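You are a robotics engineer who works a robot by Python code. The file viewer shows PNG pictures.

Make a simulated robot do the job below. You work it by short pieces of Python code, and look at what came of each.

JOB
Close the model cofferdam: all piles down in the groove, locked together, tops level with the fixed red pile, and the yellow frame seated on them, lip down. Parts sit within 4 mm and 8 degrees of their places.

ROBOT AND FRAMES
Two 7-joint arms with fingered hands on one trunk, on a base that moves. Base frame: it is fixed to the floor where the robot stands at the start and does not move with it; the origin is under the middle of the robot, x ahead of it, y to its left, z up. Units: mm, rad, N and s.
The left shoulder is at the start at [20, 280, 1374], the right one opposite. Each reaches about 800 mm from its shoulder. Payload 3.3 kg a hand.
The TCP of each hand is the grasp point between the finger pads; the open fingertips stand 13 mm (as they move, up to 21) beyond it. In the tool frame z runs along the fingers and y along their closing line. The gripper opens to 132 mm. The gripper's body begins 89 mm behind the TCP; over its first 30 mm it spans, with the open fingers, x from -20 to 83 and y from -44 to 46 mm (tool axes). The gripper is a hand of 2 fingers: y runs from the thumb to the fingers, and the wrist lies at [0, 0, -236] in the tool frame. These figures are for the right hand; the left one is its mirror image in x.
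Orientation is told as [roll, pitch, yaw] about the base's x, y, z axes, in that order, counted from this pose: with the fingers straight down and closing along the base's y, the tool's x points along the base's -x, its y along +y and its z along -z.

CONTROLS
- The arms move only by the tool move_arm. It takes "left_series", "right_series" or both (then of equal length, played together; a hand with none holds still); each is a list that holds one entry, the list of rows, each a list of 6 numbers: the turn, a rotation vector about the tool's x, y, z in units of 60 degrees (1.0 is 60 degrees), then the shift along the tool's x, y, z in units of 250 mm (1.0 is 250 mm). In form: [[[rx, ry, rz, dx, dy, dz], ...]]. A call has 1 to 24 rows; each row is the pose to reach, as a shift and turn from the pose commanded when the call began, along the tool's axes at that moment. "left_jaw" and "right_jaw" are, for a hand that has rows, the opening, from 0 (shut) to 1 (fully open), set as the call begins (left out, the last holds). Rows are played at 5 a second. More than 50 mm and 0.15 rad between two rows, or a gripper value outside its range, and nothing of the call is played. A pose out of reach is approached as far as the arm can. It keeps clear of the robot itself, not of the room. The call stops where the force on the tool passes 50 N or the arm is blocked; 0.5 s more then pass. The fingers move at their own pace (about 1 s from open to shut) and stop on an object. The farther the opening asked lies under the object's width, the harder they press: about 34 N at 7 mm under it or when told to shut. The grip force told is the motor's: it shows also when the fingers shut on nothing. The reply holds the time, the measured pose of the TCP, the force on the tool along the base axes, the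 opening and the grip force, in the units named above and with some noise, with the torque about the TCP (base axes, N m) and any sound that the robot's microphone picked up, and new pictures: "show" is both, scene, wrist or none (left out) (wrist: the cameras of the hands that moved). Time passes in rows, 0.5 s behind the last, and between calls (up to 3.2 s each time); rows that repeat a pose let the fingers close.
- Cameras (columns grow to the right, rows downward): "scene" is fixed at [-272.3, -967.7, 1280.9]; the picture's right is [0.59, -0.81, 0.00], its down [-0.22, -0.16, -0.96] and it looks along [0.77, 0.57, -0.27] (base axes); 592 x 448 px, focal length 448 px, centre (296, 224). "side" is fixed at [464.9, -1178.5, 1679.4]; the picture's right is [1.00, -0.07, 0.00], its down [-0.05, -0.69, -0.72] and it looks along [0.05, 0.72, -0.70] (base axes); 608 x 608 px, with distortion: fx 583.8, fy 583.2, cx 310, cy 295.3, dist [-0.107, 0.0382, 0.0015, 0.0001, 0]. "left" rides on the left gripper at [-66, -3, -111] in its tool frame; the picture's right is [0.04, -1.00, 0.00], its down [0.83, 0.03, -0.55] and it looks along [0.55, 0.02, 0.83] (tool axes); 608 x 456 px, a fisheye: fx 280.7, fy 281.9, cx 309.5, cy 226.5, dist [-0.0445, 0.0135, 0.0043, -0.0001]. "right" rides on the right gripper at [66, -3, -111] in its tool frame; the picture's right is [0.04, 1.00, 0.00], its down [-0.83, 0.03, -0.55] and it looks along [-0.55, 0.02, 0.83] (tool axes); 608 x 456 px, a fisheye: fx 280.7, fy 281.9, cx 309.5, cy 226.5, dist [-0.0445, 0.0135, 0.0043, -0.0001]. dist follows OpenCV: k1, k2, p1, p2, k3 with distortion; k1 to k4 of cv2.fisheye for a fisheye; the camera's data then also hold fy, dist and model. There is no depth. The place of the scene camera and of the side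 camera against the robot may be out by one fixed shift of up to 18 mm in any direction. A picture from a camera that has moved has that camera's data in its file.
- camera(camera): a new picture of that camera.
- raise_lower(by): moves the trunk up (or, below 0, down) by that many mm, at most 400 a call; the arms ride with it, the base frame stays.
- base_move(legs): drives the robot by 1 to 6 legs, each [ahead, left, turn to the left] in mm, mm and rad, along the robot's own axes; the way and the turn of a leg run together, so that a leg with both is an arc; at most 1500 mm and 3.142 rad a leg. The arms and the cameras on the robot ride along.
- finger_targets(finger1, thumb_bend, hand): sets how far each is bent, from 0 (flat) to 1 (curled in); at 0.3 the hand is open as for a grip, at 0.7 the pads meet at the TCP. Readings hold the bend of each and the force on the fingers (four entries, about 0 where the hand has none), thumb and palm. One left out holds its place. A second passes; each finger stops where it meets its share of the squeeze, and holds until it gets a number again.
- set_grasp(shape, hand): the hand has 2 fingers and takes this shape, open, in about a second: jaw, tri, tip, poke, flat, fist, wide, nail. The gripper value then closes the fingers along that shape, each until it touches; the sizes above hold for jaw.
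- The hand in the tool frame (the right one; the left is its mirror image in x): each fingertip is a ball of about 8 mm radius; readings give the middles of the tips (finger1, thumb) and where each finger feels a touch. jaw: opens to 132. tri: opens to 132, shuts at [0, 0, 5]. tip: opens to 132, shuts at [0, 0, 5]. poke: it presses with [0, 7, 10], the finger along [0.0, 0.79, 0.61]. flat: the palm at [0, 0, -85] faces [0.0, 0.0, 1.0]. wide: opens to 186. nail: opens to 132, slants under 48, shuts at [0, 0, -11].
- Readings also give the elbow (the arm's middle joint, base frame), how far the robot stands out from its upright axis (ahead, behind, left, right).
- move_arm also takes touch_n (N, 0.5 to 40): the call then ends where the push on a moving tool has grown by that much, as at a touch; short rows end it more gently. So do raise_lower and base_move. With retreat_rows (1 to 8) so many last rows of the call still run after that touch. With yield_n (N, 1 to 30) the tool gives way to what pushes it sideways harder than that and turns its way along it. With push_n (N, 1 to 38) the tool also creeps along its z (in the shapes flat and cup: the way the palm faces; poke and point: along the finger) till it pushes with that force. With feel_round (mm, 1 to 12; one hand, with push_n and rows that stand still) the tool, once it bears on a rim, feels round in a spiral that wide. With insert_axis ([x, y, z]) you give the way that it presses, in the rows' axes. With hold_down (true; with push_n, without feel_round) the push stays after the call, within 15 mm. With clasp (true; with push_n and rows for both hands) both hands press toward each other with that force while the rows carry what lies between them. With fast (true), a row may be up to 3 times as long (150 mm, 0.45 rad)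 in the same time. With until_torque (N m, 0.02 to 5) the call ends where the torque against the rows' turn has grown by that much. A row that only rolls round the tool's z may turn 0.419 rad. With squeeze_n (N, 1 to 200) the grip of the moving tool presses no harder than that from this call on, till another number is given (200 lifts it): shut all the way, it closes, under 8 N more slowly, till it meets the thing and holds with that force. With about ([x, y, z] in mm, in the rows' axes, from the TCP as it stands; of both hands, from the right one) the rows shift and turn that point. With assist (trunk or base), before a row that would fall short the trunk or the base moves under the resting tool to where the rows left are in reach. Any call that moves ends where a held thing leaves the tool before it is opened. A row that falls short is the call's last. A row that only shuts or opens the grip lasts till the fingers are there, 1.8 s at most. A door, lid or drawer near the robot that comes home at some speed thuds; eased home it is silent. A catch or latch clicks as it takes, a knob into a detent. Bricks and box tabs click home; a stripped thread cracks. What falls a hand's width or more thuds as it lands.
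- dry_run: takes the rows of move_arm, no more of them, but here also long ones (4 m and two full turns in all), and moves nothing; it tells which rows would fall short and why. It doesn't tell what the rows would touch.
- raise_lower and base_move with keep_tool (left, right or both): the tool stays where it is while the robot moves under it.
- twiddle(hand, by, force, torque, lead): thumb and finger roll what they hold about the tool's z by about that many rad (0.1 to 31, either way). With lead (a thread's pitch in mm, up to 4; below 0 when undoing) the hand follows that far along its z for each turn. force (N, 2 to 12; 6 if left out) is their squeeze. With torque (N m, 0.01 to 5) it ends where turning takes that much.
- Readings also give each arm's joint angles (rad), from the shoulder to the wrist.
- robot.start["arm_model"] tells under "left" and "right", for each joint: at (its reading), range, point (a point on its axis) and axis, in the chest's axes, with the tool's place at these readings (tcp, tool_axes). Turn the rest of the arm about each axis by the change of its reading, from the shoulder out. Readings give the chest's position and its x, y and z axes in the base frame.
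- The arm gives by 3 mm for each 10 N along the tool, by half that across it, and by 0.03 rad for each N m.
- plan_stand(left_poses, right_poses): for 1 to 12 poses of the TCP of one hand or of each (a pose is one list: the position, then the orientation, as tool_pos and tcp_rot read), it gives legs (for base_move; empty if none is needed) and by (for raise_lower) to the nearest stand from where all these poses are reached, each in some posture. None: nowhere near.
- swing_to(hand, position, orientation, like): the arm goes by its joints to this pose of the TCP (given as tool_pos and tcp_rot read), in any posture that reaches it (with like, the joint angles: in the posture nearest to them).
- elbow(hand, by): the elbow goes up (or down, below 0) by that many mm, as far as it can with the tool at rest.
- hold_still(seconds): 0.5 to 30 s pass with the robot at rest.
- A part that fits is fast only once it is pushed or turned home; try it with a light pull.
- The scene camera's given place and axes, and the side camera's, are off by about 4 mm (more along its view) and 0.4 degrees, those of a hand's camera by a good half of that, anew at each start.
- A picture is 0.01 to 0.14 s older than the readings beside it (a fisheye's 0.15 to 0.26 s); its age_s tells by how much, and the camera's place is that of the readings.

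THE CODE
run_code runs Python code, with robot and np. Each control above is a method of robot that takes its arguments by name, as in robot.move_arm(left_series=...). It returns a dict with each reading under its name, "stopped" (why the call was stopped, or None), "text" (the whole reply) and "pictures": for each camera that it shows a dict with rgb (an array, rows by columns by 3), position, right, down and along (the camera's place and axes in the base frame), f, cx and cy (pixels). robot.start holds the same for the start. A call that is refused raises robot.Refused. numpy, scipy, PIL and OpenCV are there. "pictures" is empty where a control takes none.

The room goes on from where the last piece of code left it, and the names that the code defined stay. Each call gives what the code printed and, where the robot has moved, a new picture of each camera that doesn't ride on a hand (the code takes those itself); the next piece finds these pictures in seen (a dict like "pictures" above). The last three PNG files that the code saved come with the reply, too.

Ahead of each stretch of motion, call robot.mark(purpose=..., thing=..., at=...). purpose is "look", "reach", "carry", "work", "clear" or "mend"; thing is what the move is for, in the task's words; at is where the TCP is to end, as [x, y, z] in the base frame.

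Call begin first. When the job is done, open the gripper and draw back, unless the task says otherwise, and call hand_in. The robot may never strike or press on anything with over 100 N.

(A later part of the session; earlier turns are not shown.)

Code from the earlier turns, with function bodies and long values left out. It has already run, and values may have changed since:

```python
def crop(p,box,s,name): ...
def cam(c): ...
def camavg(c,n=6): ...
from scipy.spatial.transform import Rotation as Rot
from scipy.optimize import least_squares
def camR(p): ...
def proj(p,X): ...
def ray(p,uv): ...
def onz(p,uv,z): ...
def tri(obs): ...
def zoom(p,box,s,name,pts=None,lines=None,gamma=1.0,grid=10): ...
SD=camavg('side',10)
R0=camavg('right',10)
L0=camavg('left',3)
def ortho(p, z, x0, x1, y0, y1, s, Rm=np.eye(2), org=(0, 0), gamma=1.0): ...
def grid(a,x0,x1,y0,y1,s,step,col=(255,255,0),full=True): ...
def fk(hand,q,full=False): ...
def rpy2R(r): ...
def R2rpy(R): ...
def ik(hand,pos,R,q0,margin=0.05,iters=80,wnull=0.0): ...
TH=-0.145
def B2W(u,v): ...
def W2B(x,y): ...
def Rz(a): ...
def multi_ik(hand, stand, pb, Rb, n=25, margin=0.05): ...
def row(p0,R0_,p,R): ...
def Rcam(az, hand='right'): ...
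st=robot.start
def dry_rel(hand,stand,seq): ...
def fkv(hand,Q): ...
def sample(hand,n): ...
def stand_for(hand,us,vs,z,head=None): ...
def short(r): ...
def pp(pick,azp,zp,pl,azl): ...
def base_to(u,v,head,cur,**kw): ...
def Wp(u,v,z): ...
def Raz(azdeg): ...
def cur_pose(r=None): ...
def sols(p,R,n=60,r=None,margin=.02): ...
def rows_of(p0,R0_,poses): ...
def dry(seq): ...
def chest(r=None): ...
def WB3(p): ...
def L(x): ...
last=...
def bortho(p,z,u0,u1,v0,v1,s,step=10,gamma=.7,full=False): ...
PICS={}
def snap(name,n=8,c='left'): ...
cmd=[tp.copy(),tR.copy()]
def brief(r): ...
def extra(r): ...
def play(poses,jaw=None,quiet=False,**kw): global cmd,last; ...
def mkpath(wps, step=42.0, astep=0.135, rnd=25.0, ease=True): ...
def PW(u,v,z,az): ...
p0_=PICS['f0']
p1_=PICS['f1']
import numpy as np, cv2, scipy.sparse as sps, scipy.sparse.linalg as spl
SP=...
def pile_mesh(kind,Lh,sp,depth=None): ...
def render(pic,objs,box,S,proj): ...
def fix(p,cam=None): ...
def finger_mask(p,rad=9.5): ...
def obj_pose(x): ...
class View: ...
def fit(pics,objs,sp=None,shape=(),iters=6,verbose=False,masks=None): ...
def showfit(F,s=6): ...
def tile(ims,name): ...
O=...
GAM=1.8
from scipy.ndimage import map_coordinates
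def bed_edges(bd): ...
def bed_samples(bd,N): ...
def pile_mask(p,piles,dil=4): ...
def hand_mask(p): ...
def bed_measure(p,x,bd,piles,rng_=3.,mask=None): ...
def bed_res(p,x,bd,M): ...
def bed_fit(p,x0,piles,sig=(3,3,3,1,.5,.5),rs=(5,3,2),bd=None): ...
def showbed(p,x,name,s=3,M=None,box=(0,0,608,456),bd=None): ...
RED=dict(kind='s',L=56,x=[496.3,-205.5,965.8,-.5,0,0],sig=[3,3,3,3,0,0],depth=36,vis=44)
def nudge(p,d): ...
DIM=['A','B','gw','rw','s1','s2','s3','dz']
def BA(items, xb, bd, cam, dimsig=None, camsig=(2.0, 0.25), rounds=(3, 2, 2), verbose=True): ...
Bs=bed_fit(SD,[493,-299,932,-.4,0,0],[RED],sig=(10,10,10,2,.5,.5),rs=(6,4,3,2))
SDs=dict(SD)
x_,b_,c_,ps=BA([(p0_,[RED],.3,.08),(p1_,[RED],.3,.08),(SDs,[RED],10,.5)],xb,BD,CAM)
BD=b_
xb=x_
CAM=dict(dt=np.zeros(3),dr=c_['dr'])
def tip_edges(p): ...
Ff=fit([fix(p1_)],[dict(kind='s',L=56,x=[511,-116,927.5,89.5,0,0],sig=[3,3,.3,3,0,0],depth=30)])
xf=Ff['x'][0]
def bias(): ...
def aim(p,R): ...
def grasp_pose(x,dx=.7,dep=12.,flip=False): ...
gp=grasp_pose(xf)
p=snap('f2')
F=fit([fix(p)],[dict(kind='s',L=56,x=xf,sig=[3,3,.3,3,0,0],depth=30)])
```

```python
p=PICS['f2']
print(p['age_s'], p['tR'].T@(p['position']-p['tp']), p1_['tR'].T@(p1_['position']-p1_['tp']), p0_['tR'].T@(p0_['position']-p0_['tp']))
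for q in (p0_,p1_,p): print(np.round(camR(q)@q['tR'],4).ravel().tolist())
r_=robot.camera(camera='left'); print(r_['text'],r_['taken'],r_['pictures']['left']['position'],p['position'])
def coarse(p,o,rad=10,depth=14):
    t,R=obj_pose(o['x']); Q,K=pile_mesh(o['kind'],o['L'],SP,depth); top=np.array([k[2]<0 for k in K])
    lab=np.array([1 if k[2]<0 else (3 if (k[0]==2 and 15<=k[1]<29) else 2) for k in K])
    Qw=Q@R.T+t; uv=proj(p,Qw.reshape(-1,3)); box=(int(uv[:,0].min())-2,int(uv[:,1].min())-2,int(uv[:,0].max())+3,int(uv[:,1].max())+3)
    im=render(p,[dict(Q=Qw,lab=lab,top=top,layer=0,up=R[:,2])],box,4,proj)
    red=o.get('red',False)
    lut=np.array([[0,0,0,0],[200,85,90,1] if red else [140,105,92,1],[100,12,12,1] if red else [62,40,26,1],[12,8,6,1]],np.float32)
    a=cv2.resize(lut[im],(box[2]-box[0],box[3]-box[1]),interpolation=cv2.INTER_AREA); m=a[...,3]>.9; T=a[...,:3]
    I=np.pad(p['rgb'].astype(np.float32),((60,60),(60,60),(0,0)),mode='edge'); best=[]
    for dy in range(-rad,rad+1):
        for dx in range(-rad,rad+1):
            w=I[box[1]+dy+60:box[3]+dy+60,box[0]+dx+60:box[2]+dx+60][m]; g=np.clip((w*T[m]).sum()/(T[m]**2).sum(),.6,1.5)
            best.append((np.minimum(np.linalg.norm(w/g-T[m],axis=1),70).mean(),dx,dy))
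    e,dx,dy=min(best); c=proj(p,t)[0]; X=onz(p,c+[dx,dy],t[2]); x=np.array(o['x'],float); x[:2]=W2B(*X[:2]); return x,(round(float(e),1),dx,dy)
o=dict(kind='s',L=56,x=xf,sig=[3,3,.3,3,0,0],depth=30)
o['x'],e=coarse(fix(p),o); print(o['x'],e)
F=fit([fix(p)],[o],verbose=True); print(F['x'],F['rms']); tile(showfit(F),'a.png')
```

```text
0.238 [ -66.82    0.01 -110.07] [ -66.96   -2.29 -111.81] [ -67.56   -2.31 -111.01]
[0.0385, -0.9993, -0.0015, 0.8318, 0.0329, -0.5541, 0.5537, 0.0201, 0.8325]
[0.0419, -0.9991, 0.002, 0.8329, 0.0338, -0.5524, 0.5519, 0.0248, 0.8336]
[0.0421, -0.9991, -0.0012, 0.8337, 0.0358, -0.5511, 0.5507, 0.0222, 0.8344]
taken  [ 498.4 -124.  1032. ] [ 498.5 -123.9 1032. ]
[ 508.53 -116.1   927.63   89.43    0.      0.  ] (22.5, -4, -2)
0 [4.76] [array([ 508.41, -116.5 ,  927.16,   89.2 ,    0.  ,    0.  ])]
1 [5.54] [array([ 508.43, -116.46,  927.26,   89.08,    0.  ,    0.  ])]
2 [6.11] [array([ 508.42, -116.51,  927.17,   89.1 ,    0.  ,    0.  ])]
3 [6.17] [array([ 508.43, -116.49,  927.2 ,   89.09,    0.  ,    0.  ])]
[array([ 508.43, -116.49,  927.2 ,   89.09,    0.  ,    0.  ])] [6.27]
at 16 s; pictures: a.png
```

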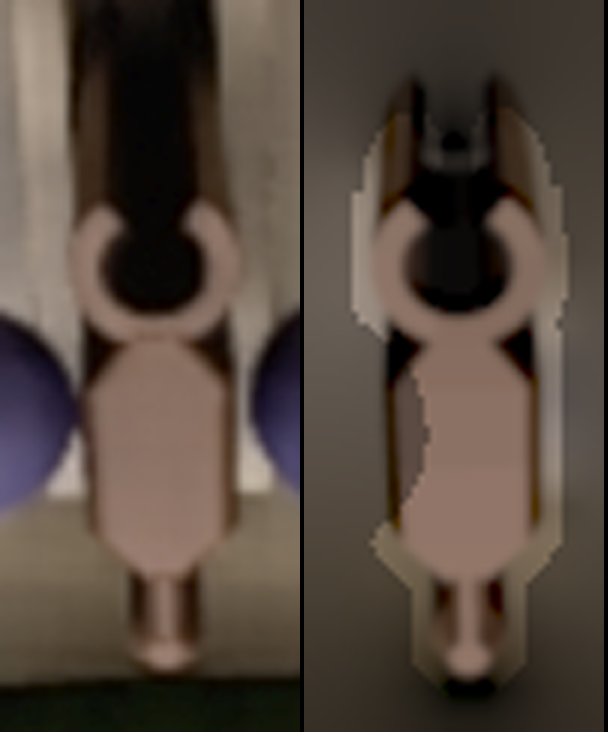

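```python
def camtool(p,r): 
    a,R=cur_pose(r); return R.T@(p['position']-a)
for i in range(3):
    r=robot.hold_still(seconds=.5); last=r; print(brief(r),r['left_fingertips'])
    p=snap('f2_%d'%i,4); print('  cam',WB3(p['position']),camtool(p,r),p['age_s'])
    o=dict(kind='s',L=56,x=xf,sig=[3,3,.1,3,0,0],depth=30); o['x'],e=coarse(fix(p),o); F=fit([fix(p)],[o]); print('  pile',F['x'],F['rms'])
print(WB3(cmd[0]),WB3(PICS['f2']['position']))
zoom(p,(200,100,420,280),5,'a.png',gamma=.7,grid=20)
```

```text
t=16.9 uvz=[ 508.39 -116.67  920.4 ] az=89.55 tilt=[-0.17 -0.17] F=[ 0.  -0.5  0.4] w=23.3 g=0.0 q=[-0.    1.64 -0.82  1.55 -0.74  0.09 -0.03] stop=None [[-0.6, 19.7, 5.6], [-0.3, -19.8, 5.8]]
  cam [ 511.   -50.8 1032. ] [ -65.55   -1.76 -111.8 ] 0.247
  pile [array([ 509.15, -116.48,  927.59,   89.2 ,    0.  ,    0.  ])] [5.42]
t=17.4 uvz=[ 508.49 -116.65  920.5 ] az=89.55 tilt=[-0.17 -0.17] F=[ 0.1  0.3 -1.3] w=23.1 g=0.1 q=[-0.    1.64 -0.82  1.55 -0.74  0.09 -0.03] stop=None [[-0.6, 19.7, 5.6], [-0.3, -19.8, 5.8]]
  cam [ 511.1   -50.78 1032.1 ] [ -65.55   -1.76 -111.8 ] 0.223
  pile [array([ 509.17, -116.49,  927.57,   89.14,    0.  ,    0.  ])] [6.75]
t=17.9 uvz=[ 508.48 -116.55  920.4 ] az=89.55 tilt=[-0.17 -0.17] F=[-0.2 -0.1 -0.1] w=23.1 g=0.0 q=[-0.    1.64 -0.82  1.55 -0.74  0.09 -0.03] stop=None [[-0.6, 19.7, 5.6], [-0.3, -19.8, 5.8]]
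  cam [ 511.1   -50.78 1032.1 ] [ -65.45   -1.78 -111.9 ] 0.233
  pile [array([ 509.16, -116.51,  927.57,   89.08,    0.  ,    0.  ])] [5.67]
[ 509.05 -116.65  921.53] [ 511.17  -50.57 1032.  ]
at 18 s; pictures: scene, side, a.png
```

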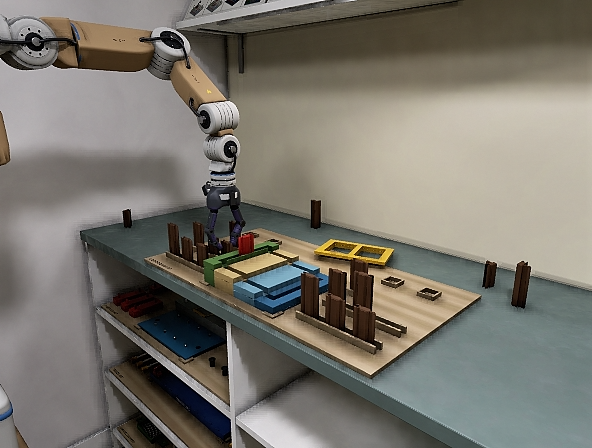

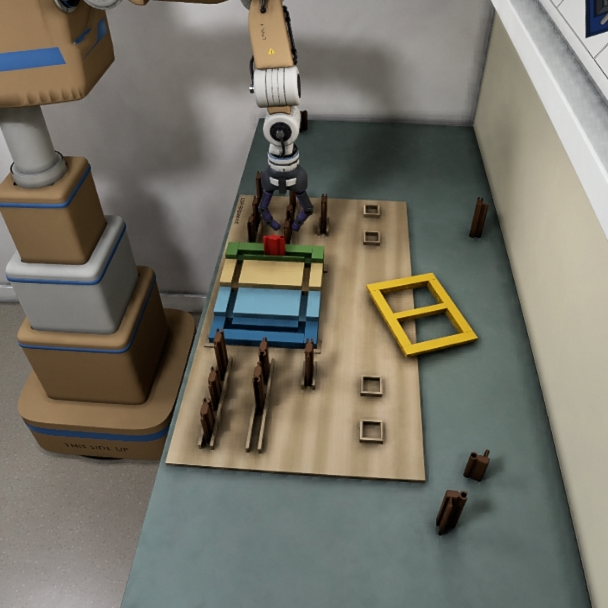

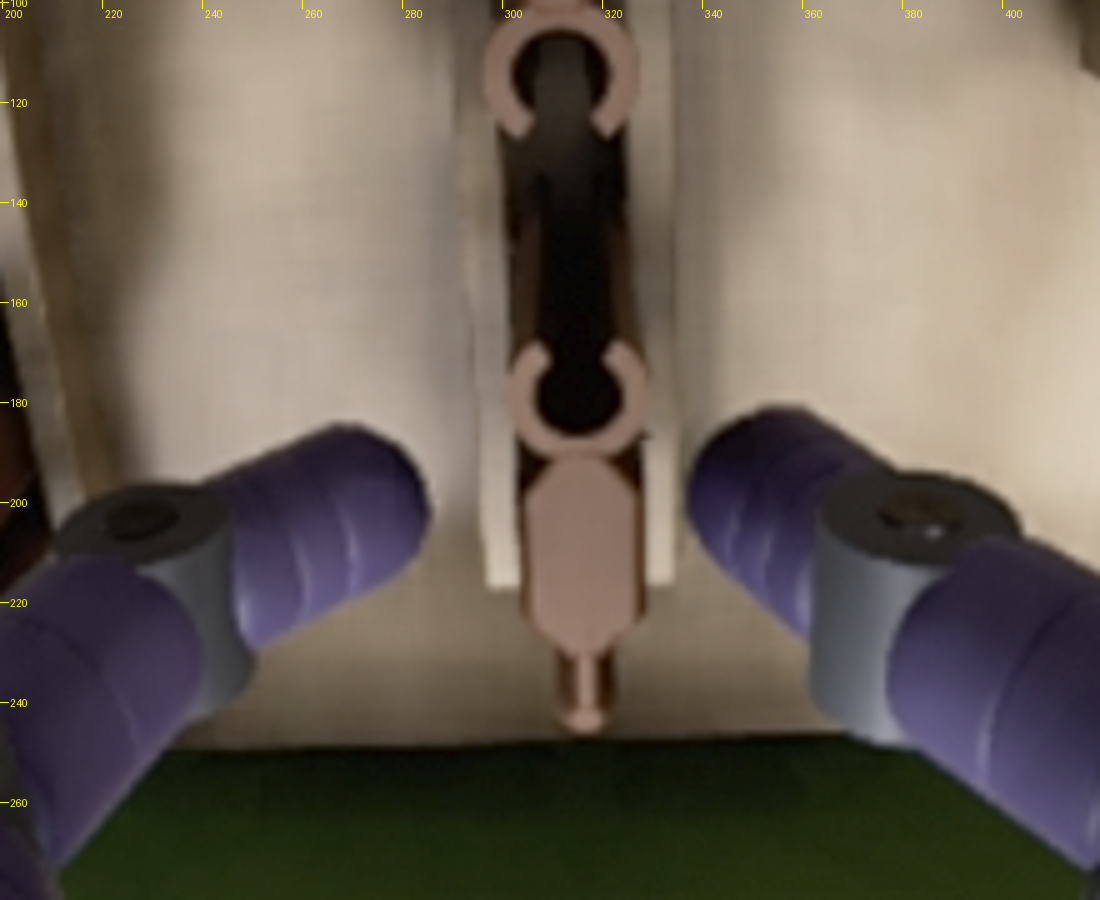

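```python
CAM['dt']=np.zeros(3); p=PICS['f2_2']
print(*tip_edges(fix(p)),sep='\n'); print(np.round(camR(p)@p['tR'],4).ravel().tolist())
for t in p['tips']: print(proj(fix(p),p['tp']+p['tR']@t))
print(camtool(L0,st),np.round(camR(L0)@rpy2R(st['left_tcp_rot']),4).ravel().tolist())
print(rpy2R(st['right_tcp_rot']).T@(R0['position']-st['right_tool_pos']))
q=dict(L0); q.update(tp=np.array(st['left_tool_pos']),tR=rpy2R(st['left_tcp_rot']),tips=np.array(st['left_fingertips']),width=132); print(*tip_edges(fix(q)),sep='\n')
# the fingertips in the fixed cameras
SD2=camavg('side',8); SC2=camavg('scene',8)
tile([zoom(SD2,(255,180,325,250),10,'a.png',gamma=.6),zoom(SC2,(190,205,260,275),10,'a.png',gamma=.6)],'a.png')
```

```text
[ -6.05  -6.55  -6.9   -7.45  -7.4   -7.6   -7.7  -12.1  -12.1  -12.2  -12.45]
[-11.6  -11.6  -11.55 -11.55 -11.5  -11.5  -11.5  -11.5  -11.5  -11.5  -11.5 ]
[0.0421, -0.9991, -0.0013, 0.8344, 0.0359, -0.5499, 0.5495, 0.0221, 0.8352]
[[270.81 205.77]]
[[352.68 203.26]]
[ -65.58   -3.08 -111.14] [0.0408, -0.9992, -0.0, 0.8335, 0.0341, -0.5515, 0.551, 0.0225, 0.8342]
[  64.93   -2.31 -111.38]
[-10.85 -11.   -10.95 -10.75 -10.45 -10.1   -9.55  -9.15  -8.35  -7.85  -6.95]
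[-8.65 -8.95 -9.05 -8.9  -8.85 -8.65 -8.25 -7.85 -7.3  -6.85 -6.5 ]
at 18 s; pictures: a.png
```

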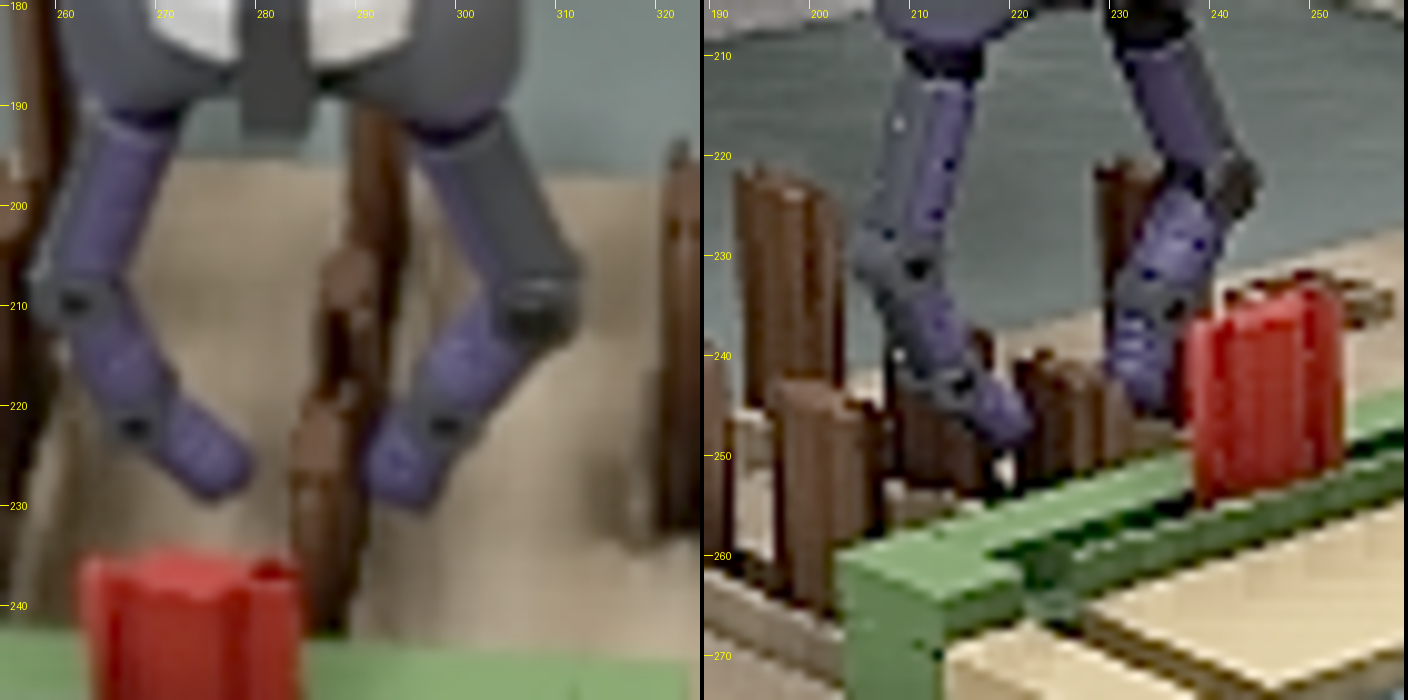

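```python
p=PICS['f2_2']; MC=camR(p)@p['tR']; CT=np.array([-65.5,-1.8,-111.8])
def handpose(p): 
    R=camR(p).T@MC; return np.array(p['position'],float)-R@CT,R
for k,q in PICS.items(): q['tp_r'],q['tR_r']=q['tp'],q['tR']; q['tp'],q['tR']=handpose(q)
HB=[None,None]
def snap(name,n=8,settle=.5):
    global last
    if settle: last=robot.hold_still(seconds=settle)
    p=camavg('left',n); p['tp_r'],p['tR_r']=cur_pose(); p['tp'],p['tR']=handpose(p); p['base']=list(last['robot x, y, heading'])
    p['tips']=np.array(last['left_fingertips']); p['width']=last['left_width']; p['cmd']=[c.copy() for c in cmd]; p['F']=np.array(last['left_contact_force']); p['q']=last['left_joint angles']; PICS[name]=p
    HB[0]=p['tp']-cmd[0]; HB[1]=p['tR']@cmd[1].T
    az=np.degrees(np.arctan2(-p['tR'][1,0],-p['tR'][0,0])-TH)
    print('[%s] hand'%name,WB3(p['tp']),'az %.2f'%az,'tilt',np.degrees(W2B(*p['tR'][:2,2])),'-cmd',WB3(HB[0]),'read-cam',WB3(p['tp_r']-p['tp']),'F',p['F'],'w',p['width'])
    return p
def aim(p,R): return (np.array(p)-HB[0],HB[1].T@R)
def fitpile(p,o,rad=8,**kw):
    o=dict(o); 
    if rad: o['x'],e=coarse(p,o,rad)
    F=fit([p],[o],**kw); return F['x'][0],F
p=snap('f2s',4,0)
xf,F=fitpile(fix(p),dict(kind='s',L=56,x=[510.4,-114.5,927.5,89.3,0,0],sig=[3,3,.1,3,0,0],depth=30)); print(xf,F['rms'])
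gp=grasp_pose(xf,dx=-.7,dep=12.5)
play([aim(*gp)])
robot.mark(purpose='reach',thing='short pile in the left rack',at=L(gp[0]))
play([tuple(cmd)]*4,jaw=0,squeeze_n=20)
p=snap('f3'); print(last['left_fingertips'],last['left_finger forces'],last['left_gripper_force'])
x3,F=fitpile(fix(p),dict(kind='s',L=56,x=xf,sig=[3,3,.3,3,3,3],depth=44)); print(x3,F['rms'],F['sd'])
tile([zoom(p,(200,100,420,280),5,'a.png',gamma=.7,grid=20)]+showfit(F),'a.png')
```

```text
[f2s] hand [ 508.45 -116.6   920.5 ] az 89.55 tilt [-0.17 -0.17] -cmd [-0.6   0.05 -1.03] read-cam [ 0.02  0.05 -0.1 ] F [-0.2 -0.1 -0.1] w 23.1
[ 510.41 -113.8   927.42   89.04    0.      0.  ] [5.81]
t=18.4 uvz=[ 511.38 -117.04  920.4 ] az=88.92 tilt=[0.57 0.05] F=[ 1.2 -0.3 -0.5] w=23.0 g=0.1 q=[-0.01  1.64 -0.83  1.55 -0.74  0.08 -0.03] stop=None ["left joints allow a turn about the tool's z of: [2.967, -2.967]"]
t=20.2 uvz=[ 511.28 -117.05  920.4 ] az=88.98 tilt=[ 0.69 -0.07] F=[-0.5 -0.9 -0.3] w=7.0 g=20.3 q=[-0.01  1.64 -0.83  1.55 -0.74  0.08 -0.03] stop=None ["left joints allow a turn about the tool's z of: [2.967, -2.967]"]
[f3] hand [ 511.02 -114.47  920.68] az 89.09 tilt [ 0.38 -0.18] -cmd [ 0.03  0.08 -0.77] read-cam [ 0.25 -2.58 -0.28] F [-0.3 -1.2 -0.4] w 7.0
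[[0.2, 13.1, 4.9], [0.3, -10.2, 4.0]] [19.4, 0.0, 0.1, 0.1, 19.2, 0.1] 20.1
[ 508.95 -114.47  927.24   89.14   -2.58   -1.4 ] [3.48] [array([0.05, 0.16, 0.26, 0.18, 0.37, 0.46])]
at 21 s; pictures: scene, side, a.png
```

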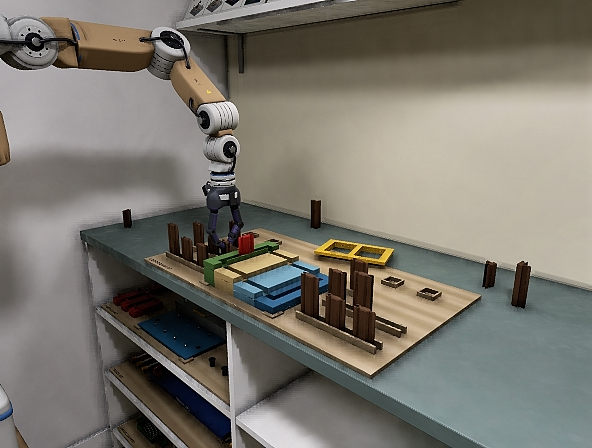

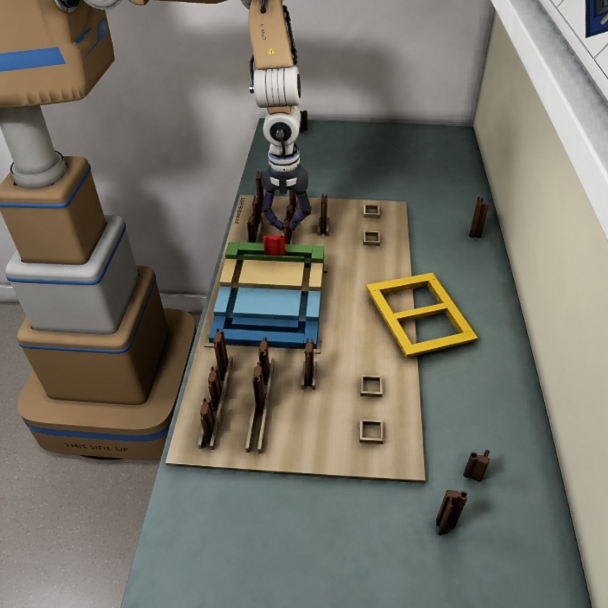

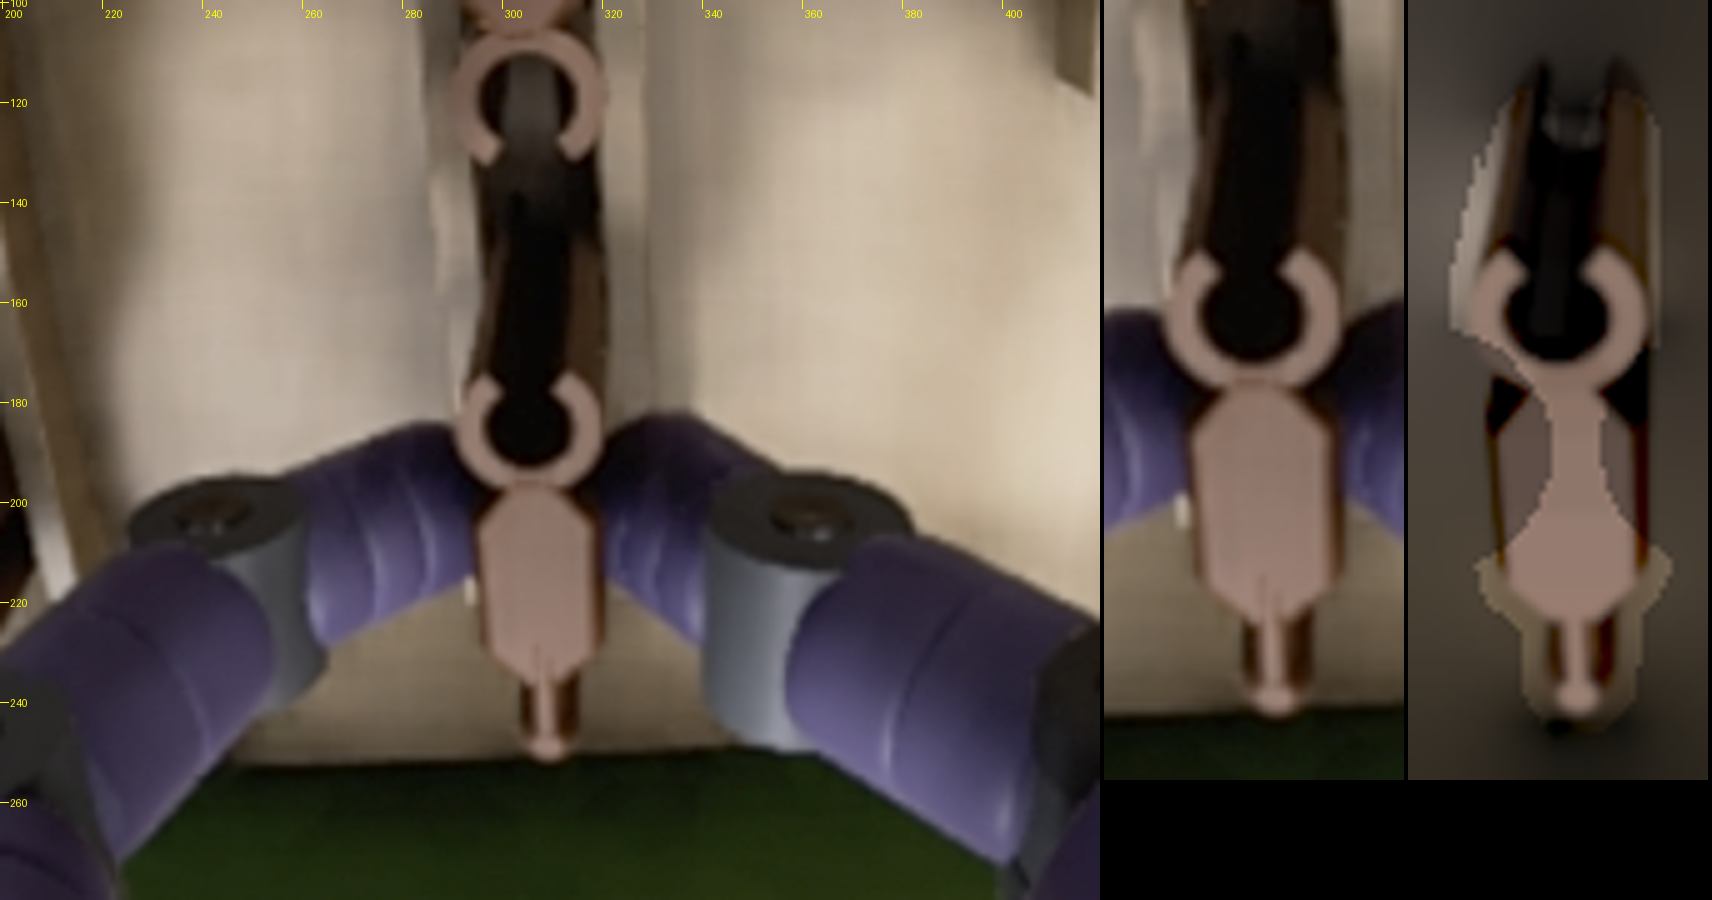

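```python
for nm in ('f0','f1','f2_2','f3'):
    p=fix(PICS[nm]); out=[]
    for k in 'eg':
        x,F=fitpile(p,dict(O[k],sig=[3,3,.05,3,0,0],depth=30)); out.append(x[:4])
    B_=bed_fit(p,xb,[RED],sig=(3,3,.05,1,.01,.01))
    print(nm,*out,B_['x'][:4],B_['n'],'read-cam',WB3(p['tp_r']-p['tp']),np.degrees(Rot.from_matrix(p['tR_r']@p['tR'].T).as_rotvec()))
```

```text
f0 [511.96 -53.73 927.3  269.6 ] [585.96 -54.47 951.3   90.2 ] [ 495.91 -290.43  924.42   -0.37] 643 read-cam [-0.75 -1.5   0.46] [ 0.28 -0.04 -0.21]
f1 [512.03 -53.88 927.3  269.43] [585.74 -54.54 951.31  89.89] [ 495.11 -289.92  924.36   -0.5 ] 295 read-cam [-0.13 -1.14 -0.21] [ 0.13 -0.22 -0.01]
f2_2 [510.67 -54.1  927.29 269.61] [582.5  -55.11 951.25  89.77] [ 493.49 -287.97  924.36   -0.35] 79 read-cam [ 0.02  0.05 -0.1 ] [-0.  0. -0.]
f3 [510.88 -53.78 927.29 269.62] [583.48 -54.55 951.24  89.86] [ 494.22 -288.81  924.36   -0.33] 78 read-cam [ 0.25 -2.58 -0.28] [ 0.06 -0.32 -0.11]
at 21 s; pictures: none, as the robot has not moved
```

```python
PB=(BD['A']/2+BD['B']/2.5)/2; ZT=41.3
def slots(bd=None):
    A,B=BD['A'],BD['B']; pa,pb=A/2,B/2.5; S={}
    S['red']=(0,B,0,56,'s'); S['G1']=(-pa,B,0,56,'s'); S['C1']=(-A,B,0,56,'c')
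    for i,(n,l) in enumerate(zip(['N1','N2','N3','N4'],[68,68,80,80])): S[n]=(-A,B-pb*(i+1),90,l,'s')
    S['C2']=(-A,-B,90,92,'c')
    for i,n in enumerate(['D1','D2','D3']): S[n]=(-A+pa*(i+1),-B,180,92,'s')
    S['C3']=(A,-B,180,92,'c')
    for i,(n,l) in enumerate(zip(['F4','F3','F2','F1'],[80,80,68,68])): S[n]=(A,-B+pb*(i+1),270,l,'s')
    S['C4']=(A,B,270,56,'c'); S['G2']=(pa,B,0,56,'s'); return S
SL=slots()
def slot_x(n,xb_=None):
    xb_=xb if xb_ is None else xb_; a,b,y,l,k=SL[n]; t,R=obj_pose(xb_); X=t+R@np.array([a,b,ZT]); return np.r_[WB3(X),y+xb_[3],0,0]
def x_of(t,R):
    Rb=Rz(-TH)@R; yaw=np.arctan2(Rb[1,0],Rb[0,0])
    for i in range(4):
        rv=Rot.from_matrix(Rz(-yaw)@Rb).as_rotvec(); yaw+=rv[2]
    return np.r_[WB3(t),np.degrees(yaw),np.degrees(rv[:2])]
def inhand(p,x): t,R=obj_pose(x); return p['tR'].T@(t-p['tp']),p['tR'].T@R
def from_hand(p,ih): return x_of(p['tp']+p['tR']@ih[0],p['tR']@ih[1])
def hand_for(x,ih):
    t,R=obj_pose(x); Rh=R@ih[1].T; return t-Rh@ih[0],Rh
def nomask(p): q=dict(p); q.pop('tips'); return q
p=fix(PICS['f3']); x3,F=fitpile(nomask(p),dict(kind='s',L=56,x=x3,sig=[3,3,.3,3,3,3],depth=44),rad=0); print(x3,F['rms'],F['sd'])
IH=inhand(p,x3); print(IH[0])
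xs_=slot_x('G1'); xh=xs_+[0,0,56+10,0,0,0]; hp=hand_for(xh,IH); print(xs_,WB3(hp[0]))
robot.mark(purpose='carry',thing='short pile',at=L(hand_for(xs_,IH)[0]))
up=(cmd[0]+[0,0,70],cmd[1]); mid=aim(*hp)
play(mkpath([up,mid],rnd=35))
p=snap('f4'); print(last['left_fingertips'])
zoom(p,(0,0,608,456),2,'a.png',gamma=.8,grid=50); zoom(p,(240,70,380,260),7,'b.png',gamma=.6,grid=20)
```

```text
[ 508.95 -114.57  927.06   89.13   -2.61   -1.26] [4.03] [array([0.04, 0.15, 0.25, 0.17, 0.38, 0.45])]
[ 0.15  2.03 -6.39]
[ 462.61 -205.72  965.67   -0.42    0.      0.  ] [ 462.58 -207.5  1025.2 ]
t=24.3 uvz=[ 461.89 -207.94 1027.6 ] az=-0.52 tilt=[-1.35  2.48] F=[-0.3 -0.6 -0.1] w=7.0 g=19.9 q=[-0.61  1.99 -0.06  1.66 -0.86  0.31 -1.27] stop=None ["left joints allow a turn about the tool's z of: [2.269, -4.363]"]
[f4] hand [ 464.34 -208.84 1025.67] az -0.35 tilt [-1.59  2.53] -cmd [ 1.78 -1.26 -0.3 ] read-cam [-2.38  1.11  1.93] F [-0.6  0.4 -0.8] w 7.0
[[0.2, 13.1, 4.9], [0.3, -10.2, 4.0]]
at 25 s; pictures: scene, side, a.png, b.png
```

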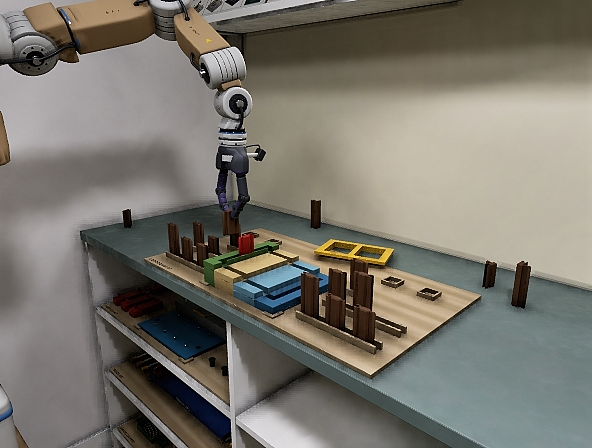

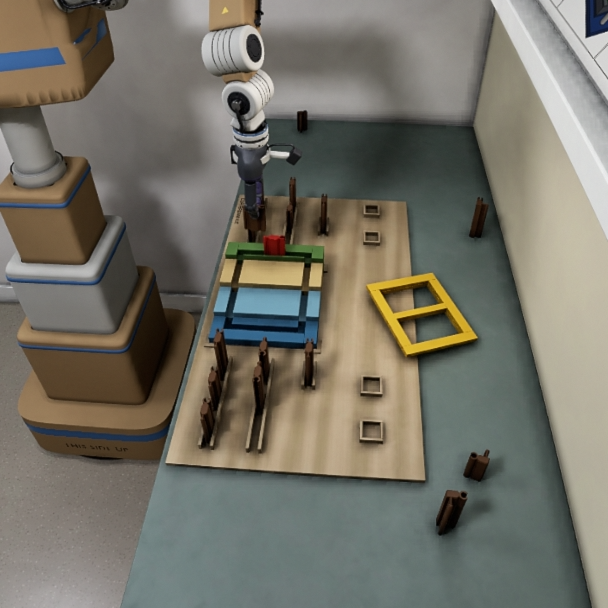

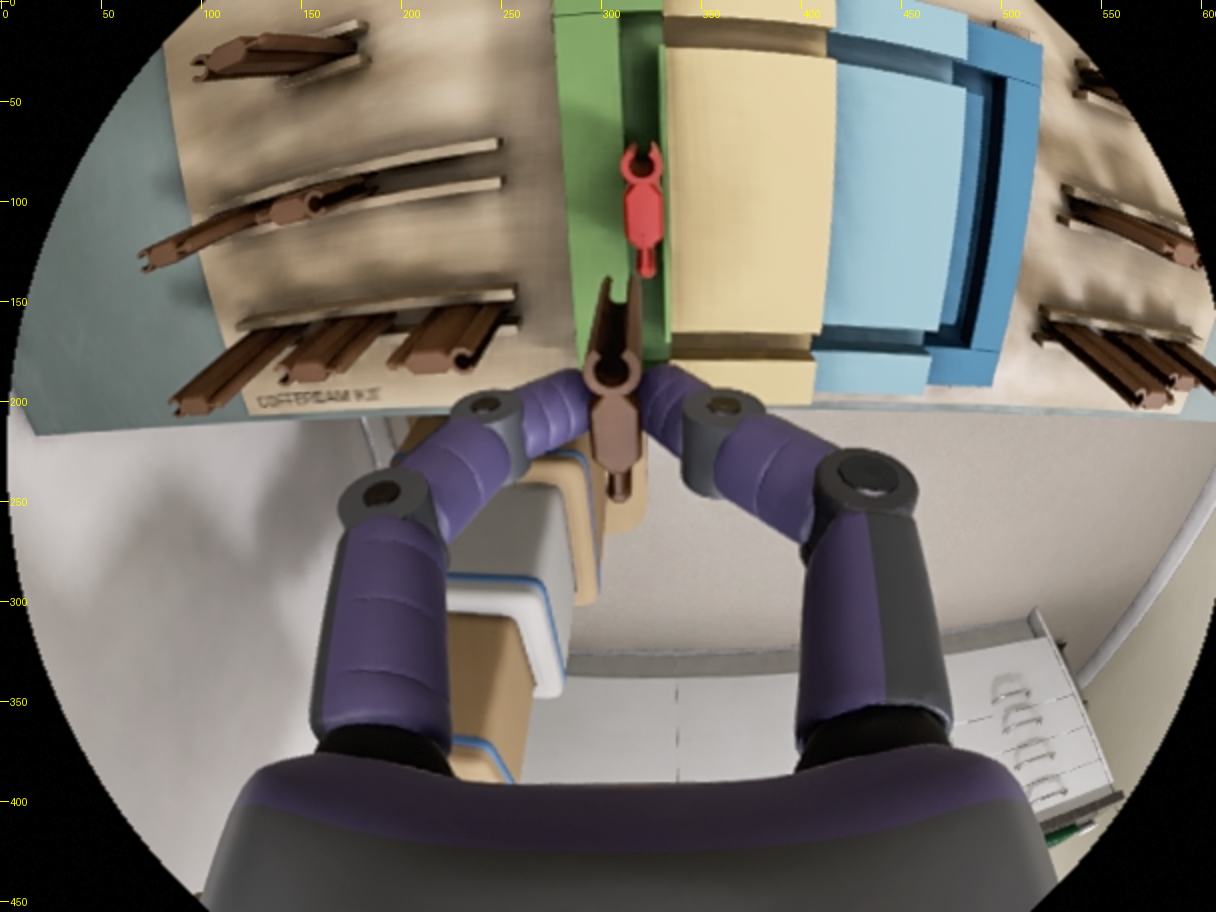

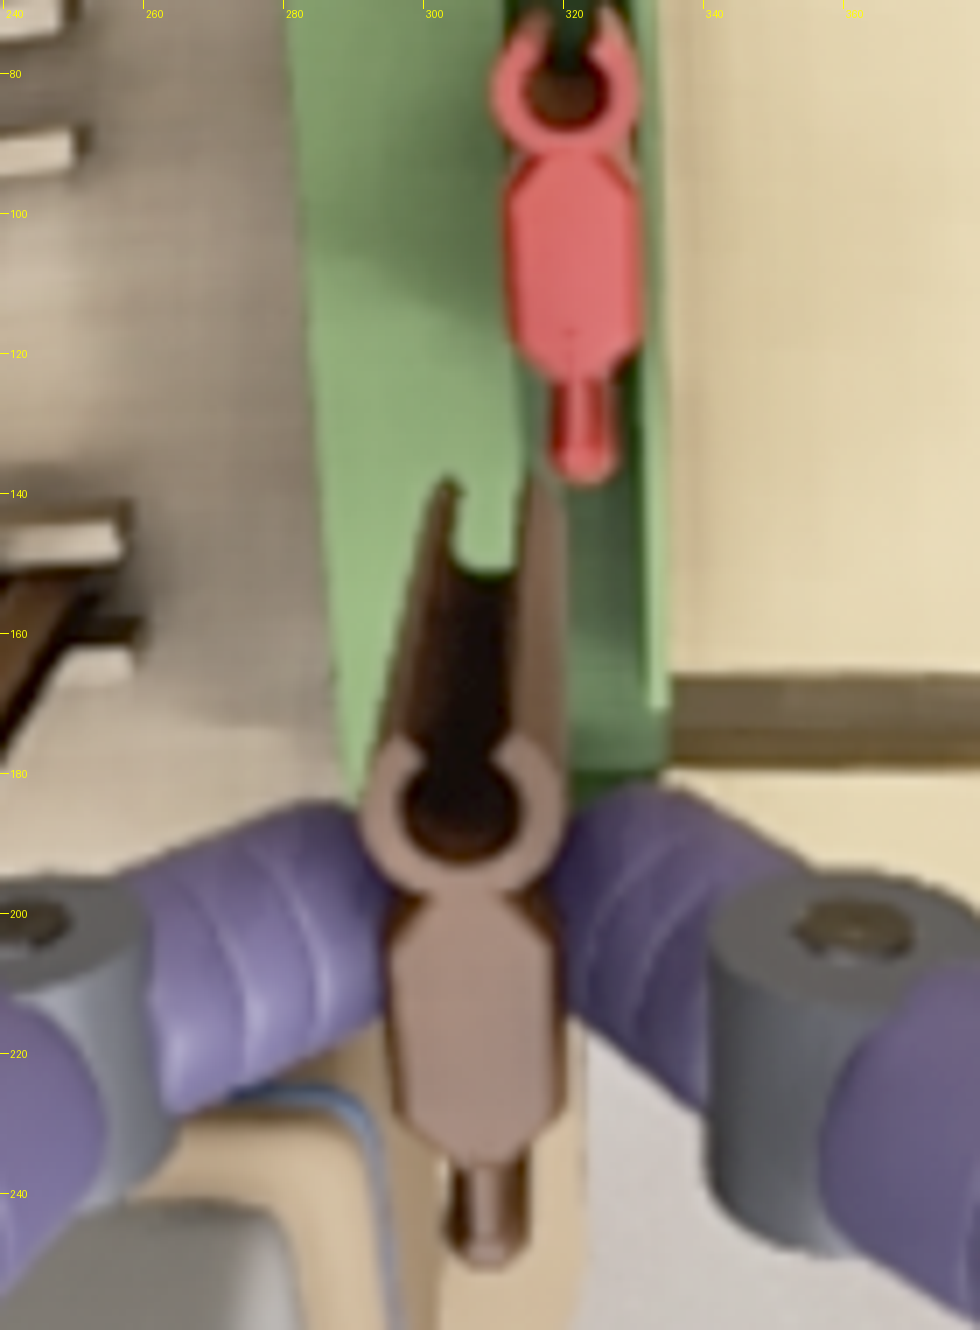

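```python
p=fix(PICS['f4'])
xr,Fr=fitpile(p,dict(RED,x=slot_x('red'),red=True,sig=[3,3,2,3,0,0],depth=30),rad=20); print('red',xr,Fr['rms'],Fr['sd'])
xh,Fh=fitpile(nomask(p),dict(kind='s',L=56,x=from_hand(p,IH),sig=[1,1,1,2,2,2]),rad=0); print('held',xh,Fh['rms'],Fh['sd'],inhand(p,xh)[0])
H_=dict(kind='s',L=56,x=xh)
x0=xb+np.r_[xr[:3]-slot_x('red')[:3],0,0,0]
B_=bed_fit(p,x0,[dict(RED,x=xr),H_],sig=(3,3,3,1,.5,.5)); print('bed',B_['x'],B_['n'],B_['mad'],B_['sd'],slot_x('red',B_['x']))
showbed(p,B_['x'],'b.png',4,B_['M'],(250,0,560,230))
tile(showfit(Fr)+showfit(Fh),'a.png')
```

```text
red [ 499.9  -214.19  966.93   -0.07    0.      0.  ] [5.44] [array([0.11, 0.05, 0.62, 0.19, 0.  , 0.  ])]
held [ 464.34 -207.13 1032.3    -0.39    0.62    1.  ] [5.57] [array([0.16, 0.04, 0.28, 0.13, 0.11, 0.15])] [ 0.19  1.99 -6.55]
bed [ 499.31 -297.76  924.88   -0.32   -0.42   -0.09] 522 0.07769337687591917 [0.08 0.06 0.13 0.04 0.07 0.09] [ 499.71 -213.86  965.57   -0.32    0.      0.  ]
at 25 s; pictures: b.png, a.png
```

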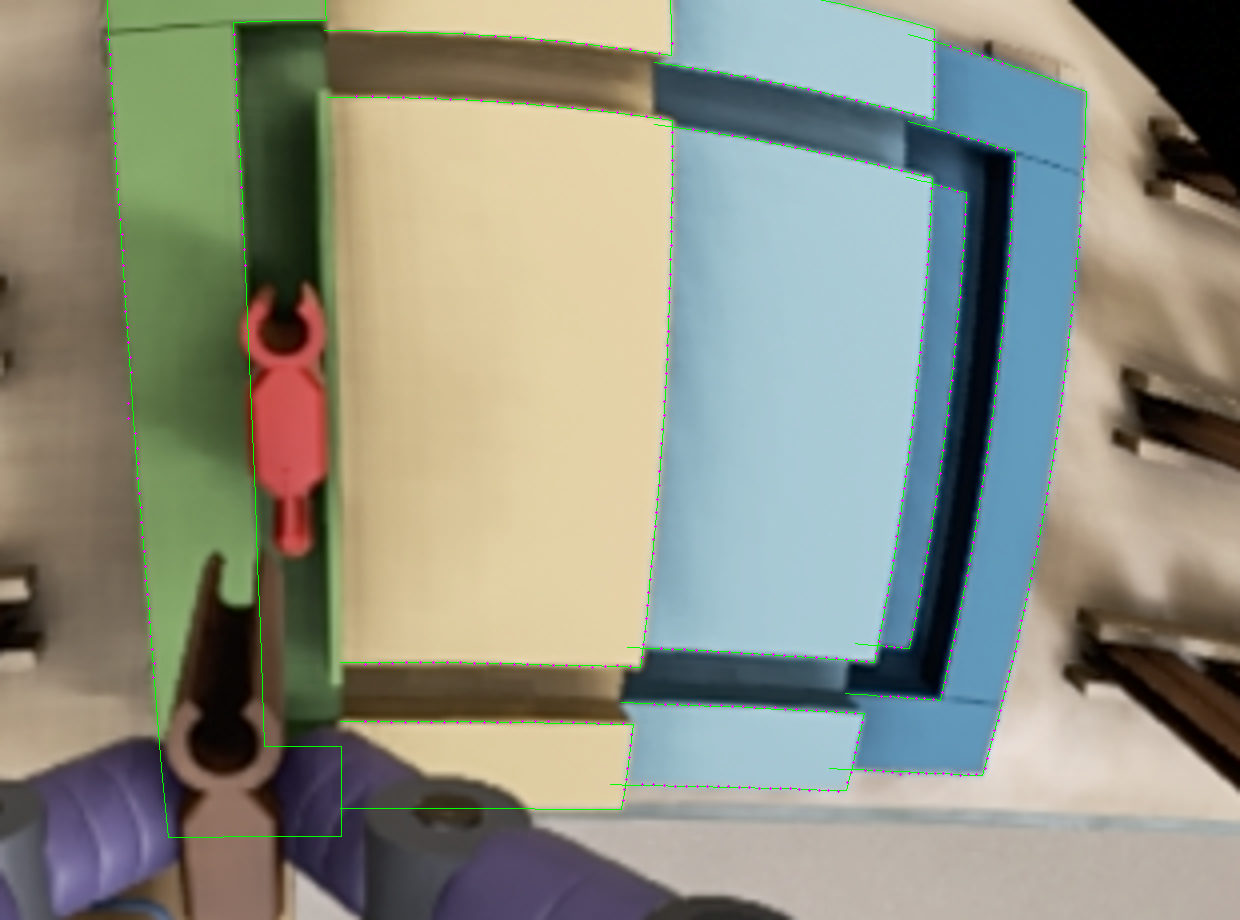

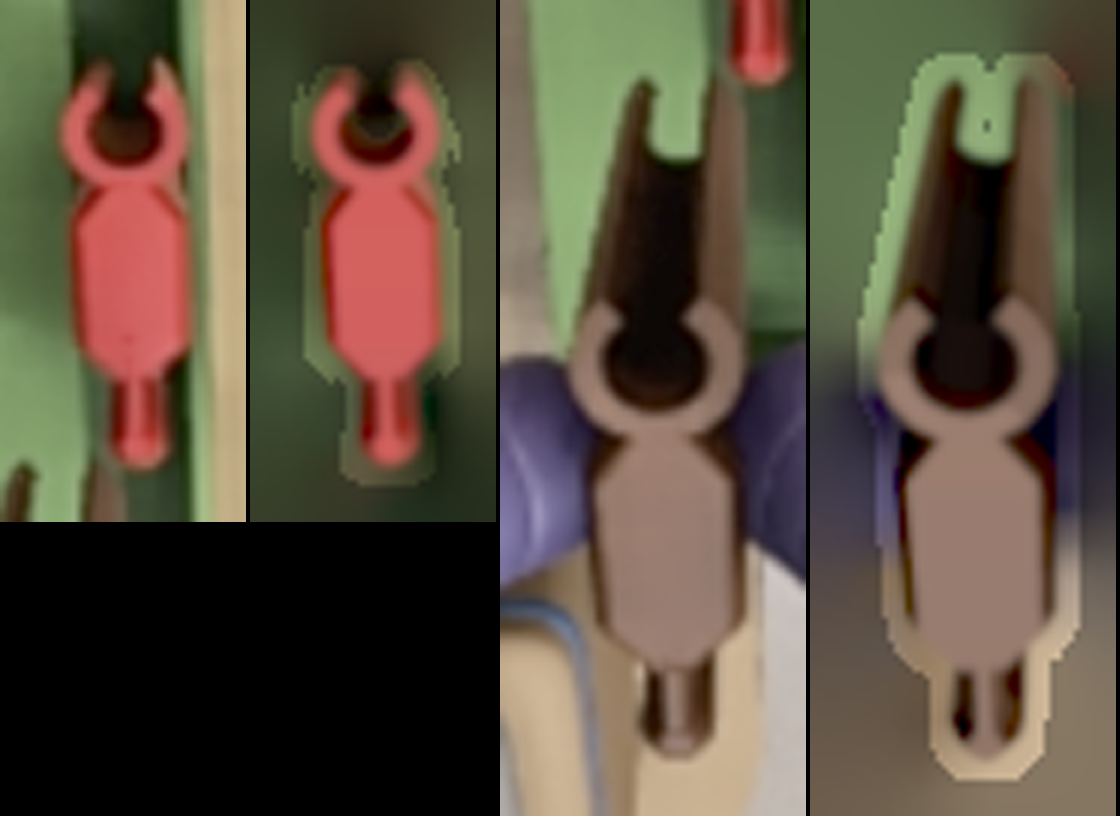

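```python
def rebase(x,xfrom,xto):
    t,R=obj_pose(x); t0,R0_=obj_pose(xfrom); t1,R1=obj_pose(xto); D=R1@R0_.T
    return x_of(D@(t-t0)+t1,D@R)
def correct(xheld,xtgt,base=None):
    c=base or cmd; t,R=obj_pose(xheld); t1,R1=obj_pose(xtgt); D=R1@R.T
    return (t1+D@(c[0]-t),D@c[1])
def ends(x,o):
    t,R=obj_pose(x); p2=SP['p']/2; b=np.array([-p2,0,0]) if o['kind']=='s' else np.array([0,-p2,0]); s=np.array([p2,0,0]); dn=np.array([0,0,-o['L']])
    return {k:WB3(t+R@v) for k,v in dict(bt=b,st=s,bb=b+dn,sb=s+dn).items()}
xbp=B_['x']; xb=np.r_[xbp[:4],0,0]
xhb=rebase(xh,xbp,xb); print(xhb,rebase(xr,xbp,xb),slot_x('red'))
tg=slot_x('G1')+[0,0,56+4,0,0,0]
play([correct(xhb,tg)])
PLACED={'red':dict(kind='s',L=56,red=True,vis=44)}
def look_bed(name,held,IH_,rs=(4,2.5,2),**kw):
    p=fix(snap(name,**kw)); piles=[dict(o,x=slot_x(n)) for n,o in PLACED.items()]
    xh=None
    if held:
        xh,Fh=fitpile(nomask(p),dict(held,x=from_hand(p,IH_),sig=[.7,.7,.4,1.5,1.5,1.5]),rad=0); piles.append(dict(held,x=xh))
    B_=bed_fit(p,xb,piles,sig=(3,3,3,1,.5,.5),rs=rs); out=dict(p=p,B=B_,xbp=B_['x'])
    print('  bed',B_['x'],B_['n'],'%.2f'%B_['mad'],'sd',B_['sd'])
    if held:
        out.update(xh=rebase(xh,B_['x'],xb),Fh=Fh,IH=inhand(p,xh)); print('  held',out['xh'],Fh['rms'],'inhand',out['IH'][0])
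    return out
HELD=dict(kind='s',L=56); IH=inhand(p,xh)
M=look_bed('f5',HELD,IH); print(ends(M['xh'],HELD)['sb'],ends(slot_x('red'),HELD)['bt'],tg)
zoom(M['p'],(260,70,370,260),7,'b.png',gamma=.6,grid=20)
```

```text
[ 464.51 -207.92 1033.02   -0.38    1.04    1.09] [ 499.97 -214.5   967.54   -0.07    0.42    0.09] [ 499.77 -214.16  966.18   -0.32    0.      0.  ]
t=25.5 uvz=[ 465.46 -213.69 1019.7 ] az=-0.57 tilt=[-0.33  1.55] F=[-0.6  0.4 -0.1] w=7.0 g=20.1 q=[-0.66  1.99 -0.04  1.66 -0.83  0.28 -1.25] stop=None ["left joints allow a turn about the tool's z of: [2.269, -4.363]"]
[f5] hand [ 464.87 -215.48 1018.39] az -0.45 tilt [-0.52  1.45] -cmd [ 0.41 -1.72 -0.7 ] read-cam [0.45 2.08 1.31] F [ 0.2 -0.1 -0.1] w 7.0
  bed [ 498.34 -298.62  924.46   -0.4    -0.5    -0.16] 534 0.08 sd [0.07 0.06 0.12 0.04 0.07 0.08]
  held [ 465.87 -213.74 1026.33   -0.33    0.05    0.56] [7.38] inhand [ 0.19  1.99 -6.64]
[ 481.99 -213.78  970.18] [ 483.11 -214.07  966.18] [ 466.28 -213.98 1026.18   -0.32    0.      0.  ]
at 26 s; pictures: scene, side, b.png
```

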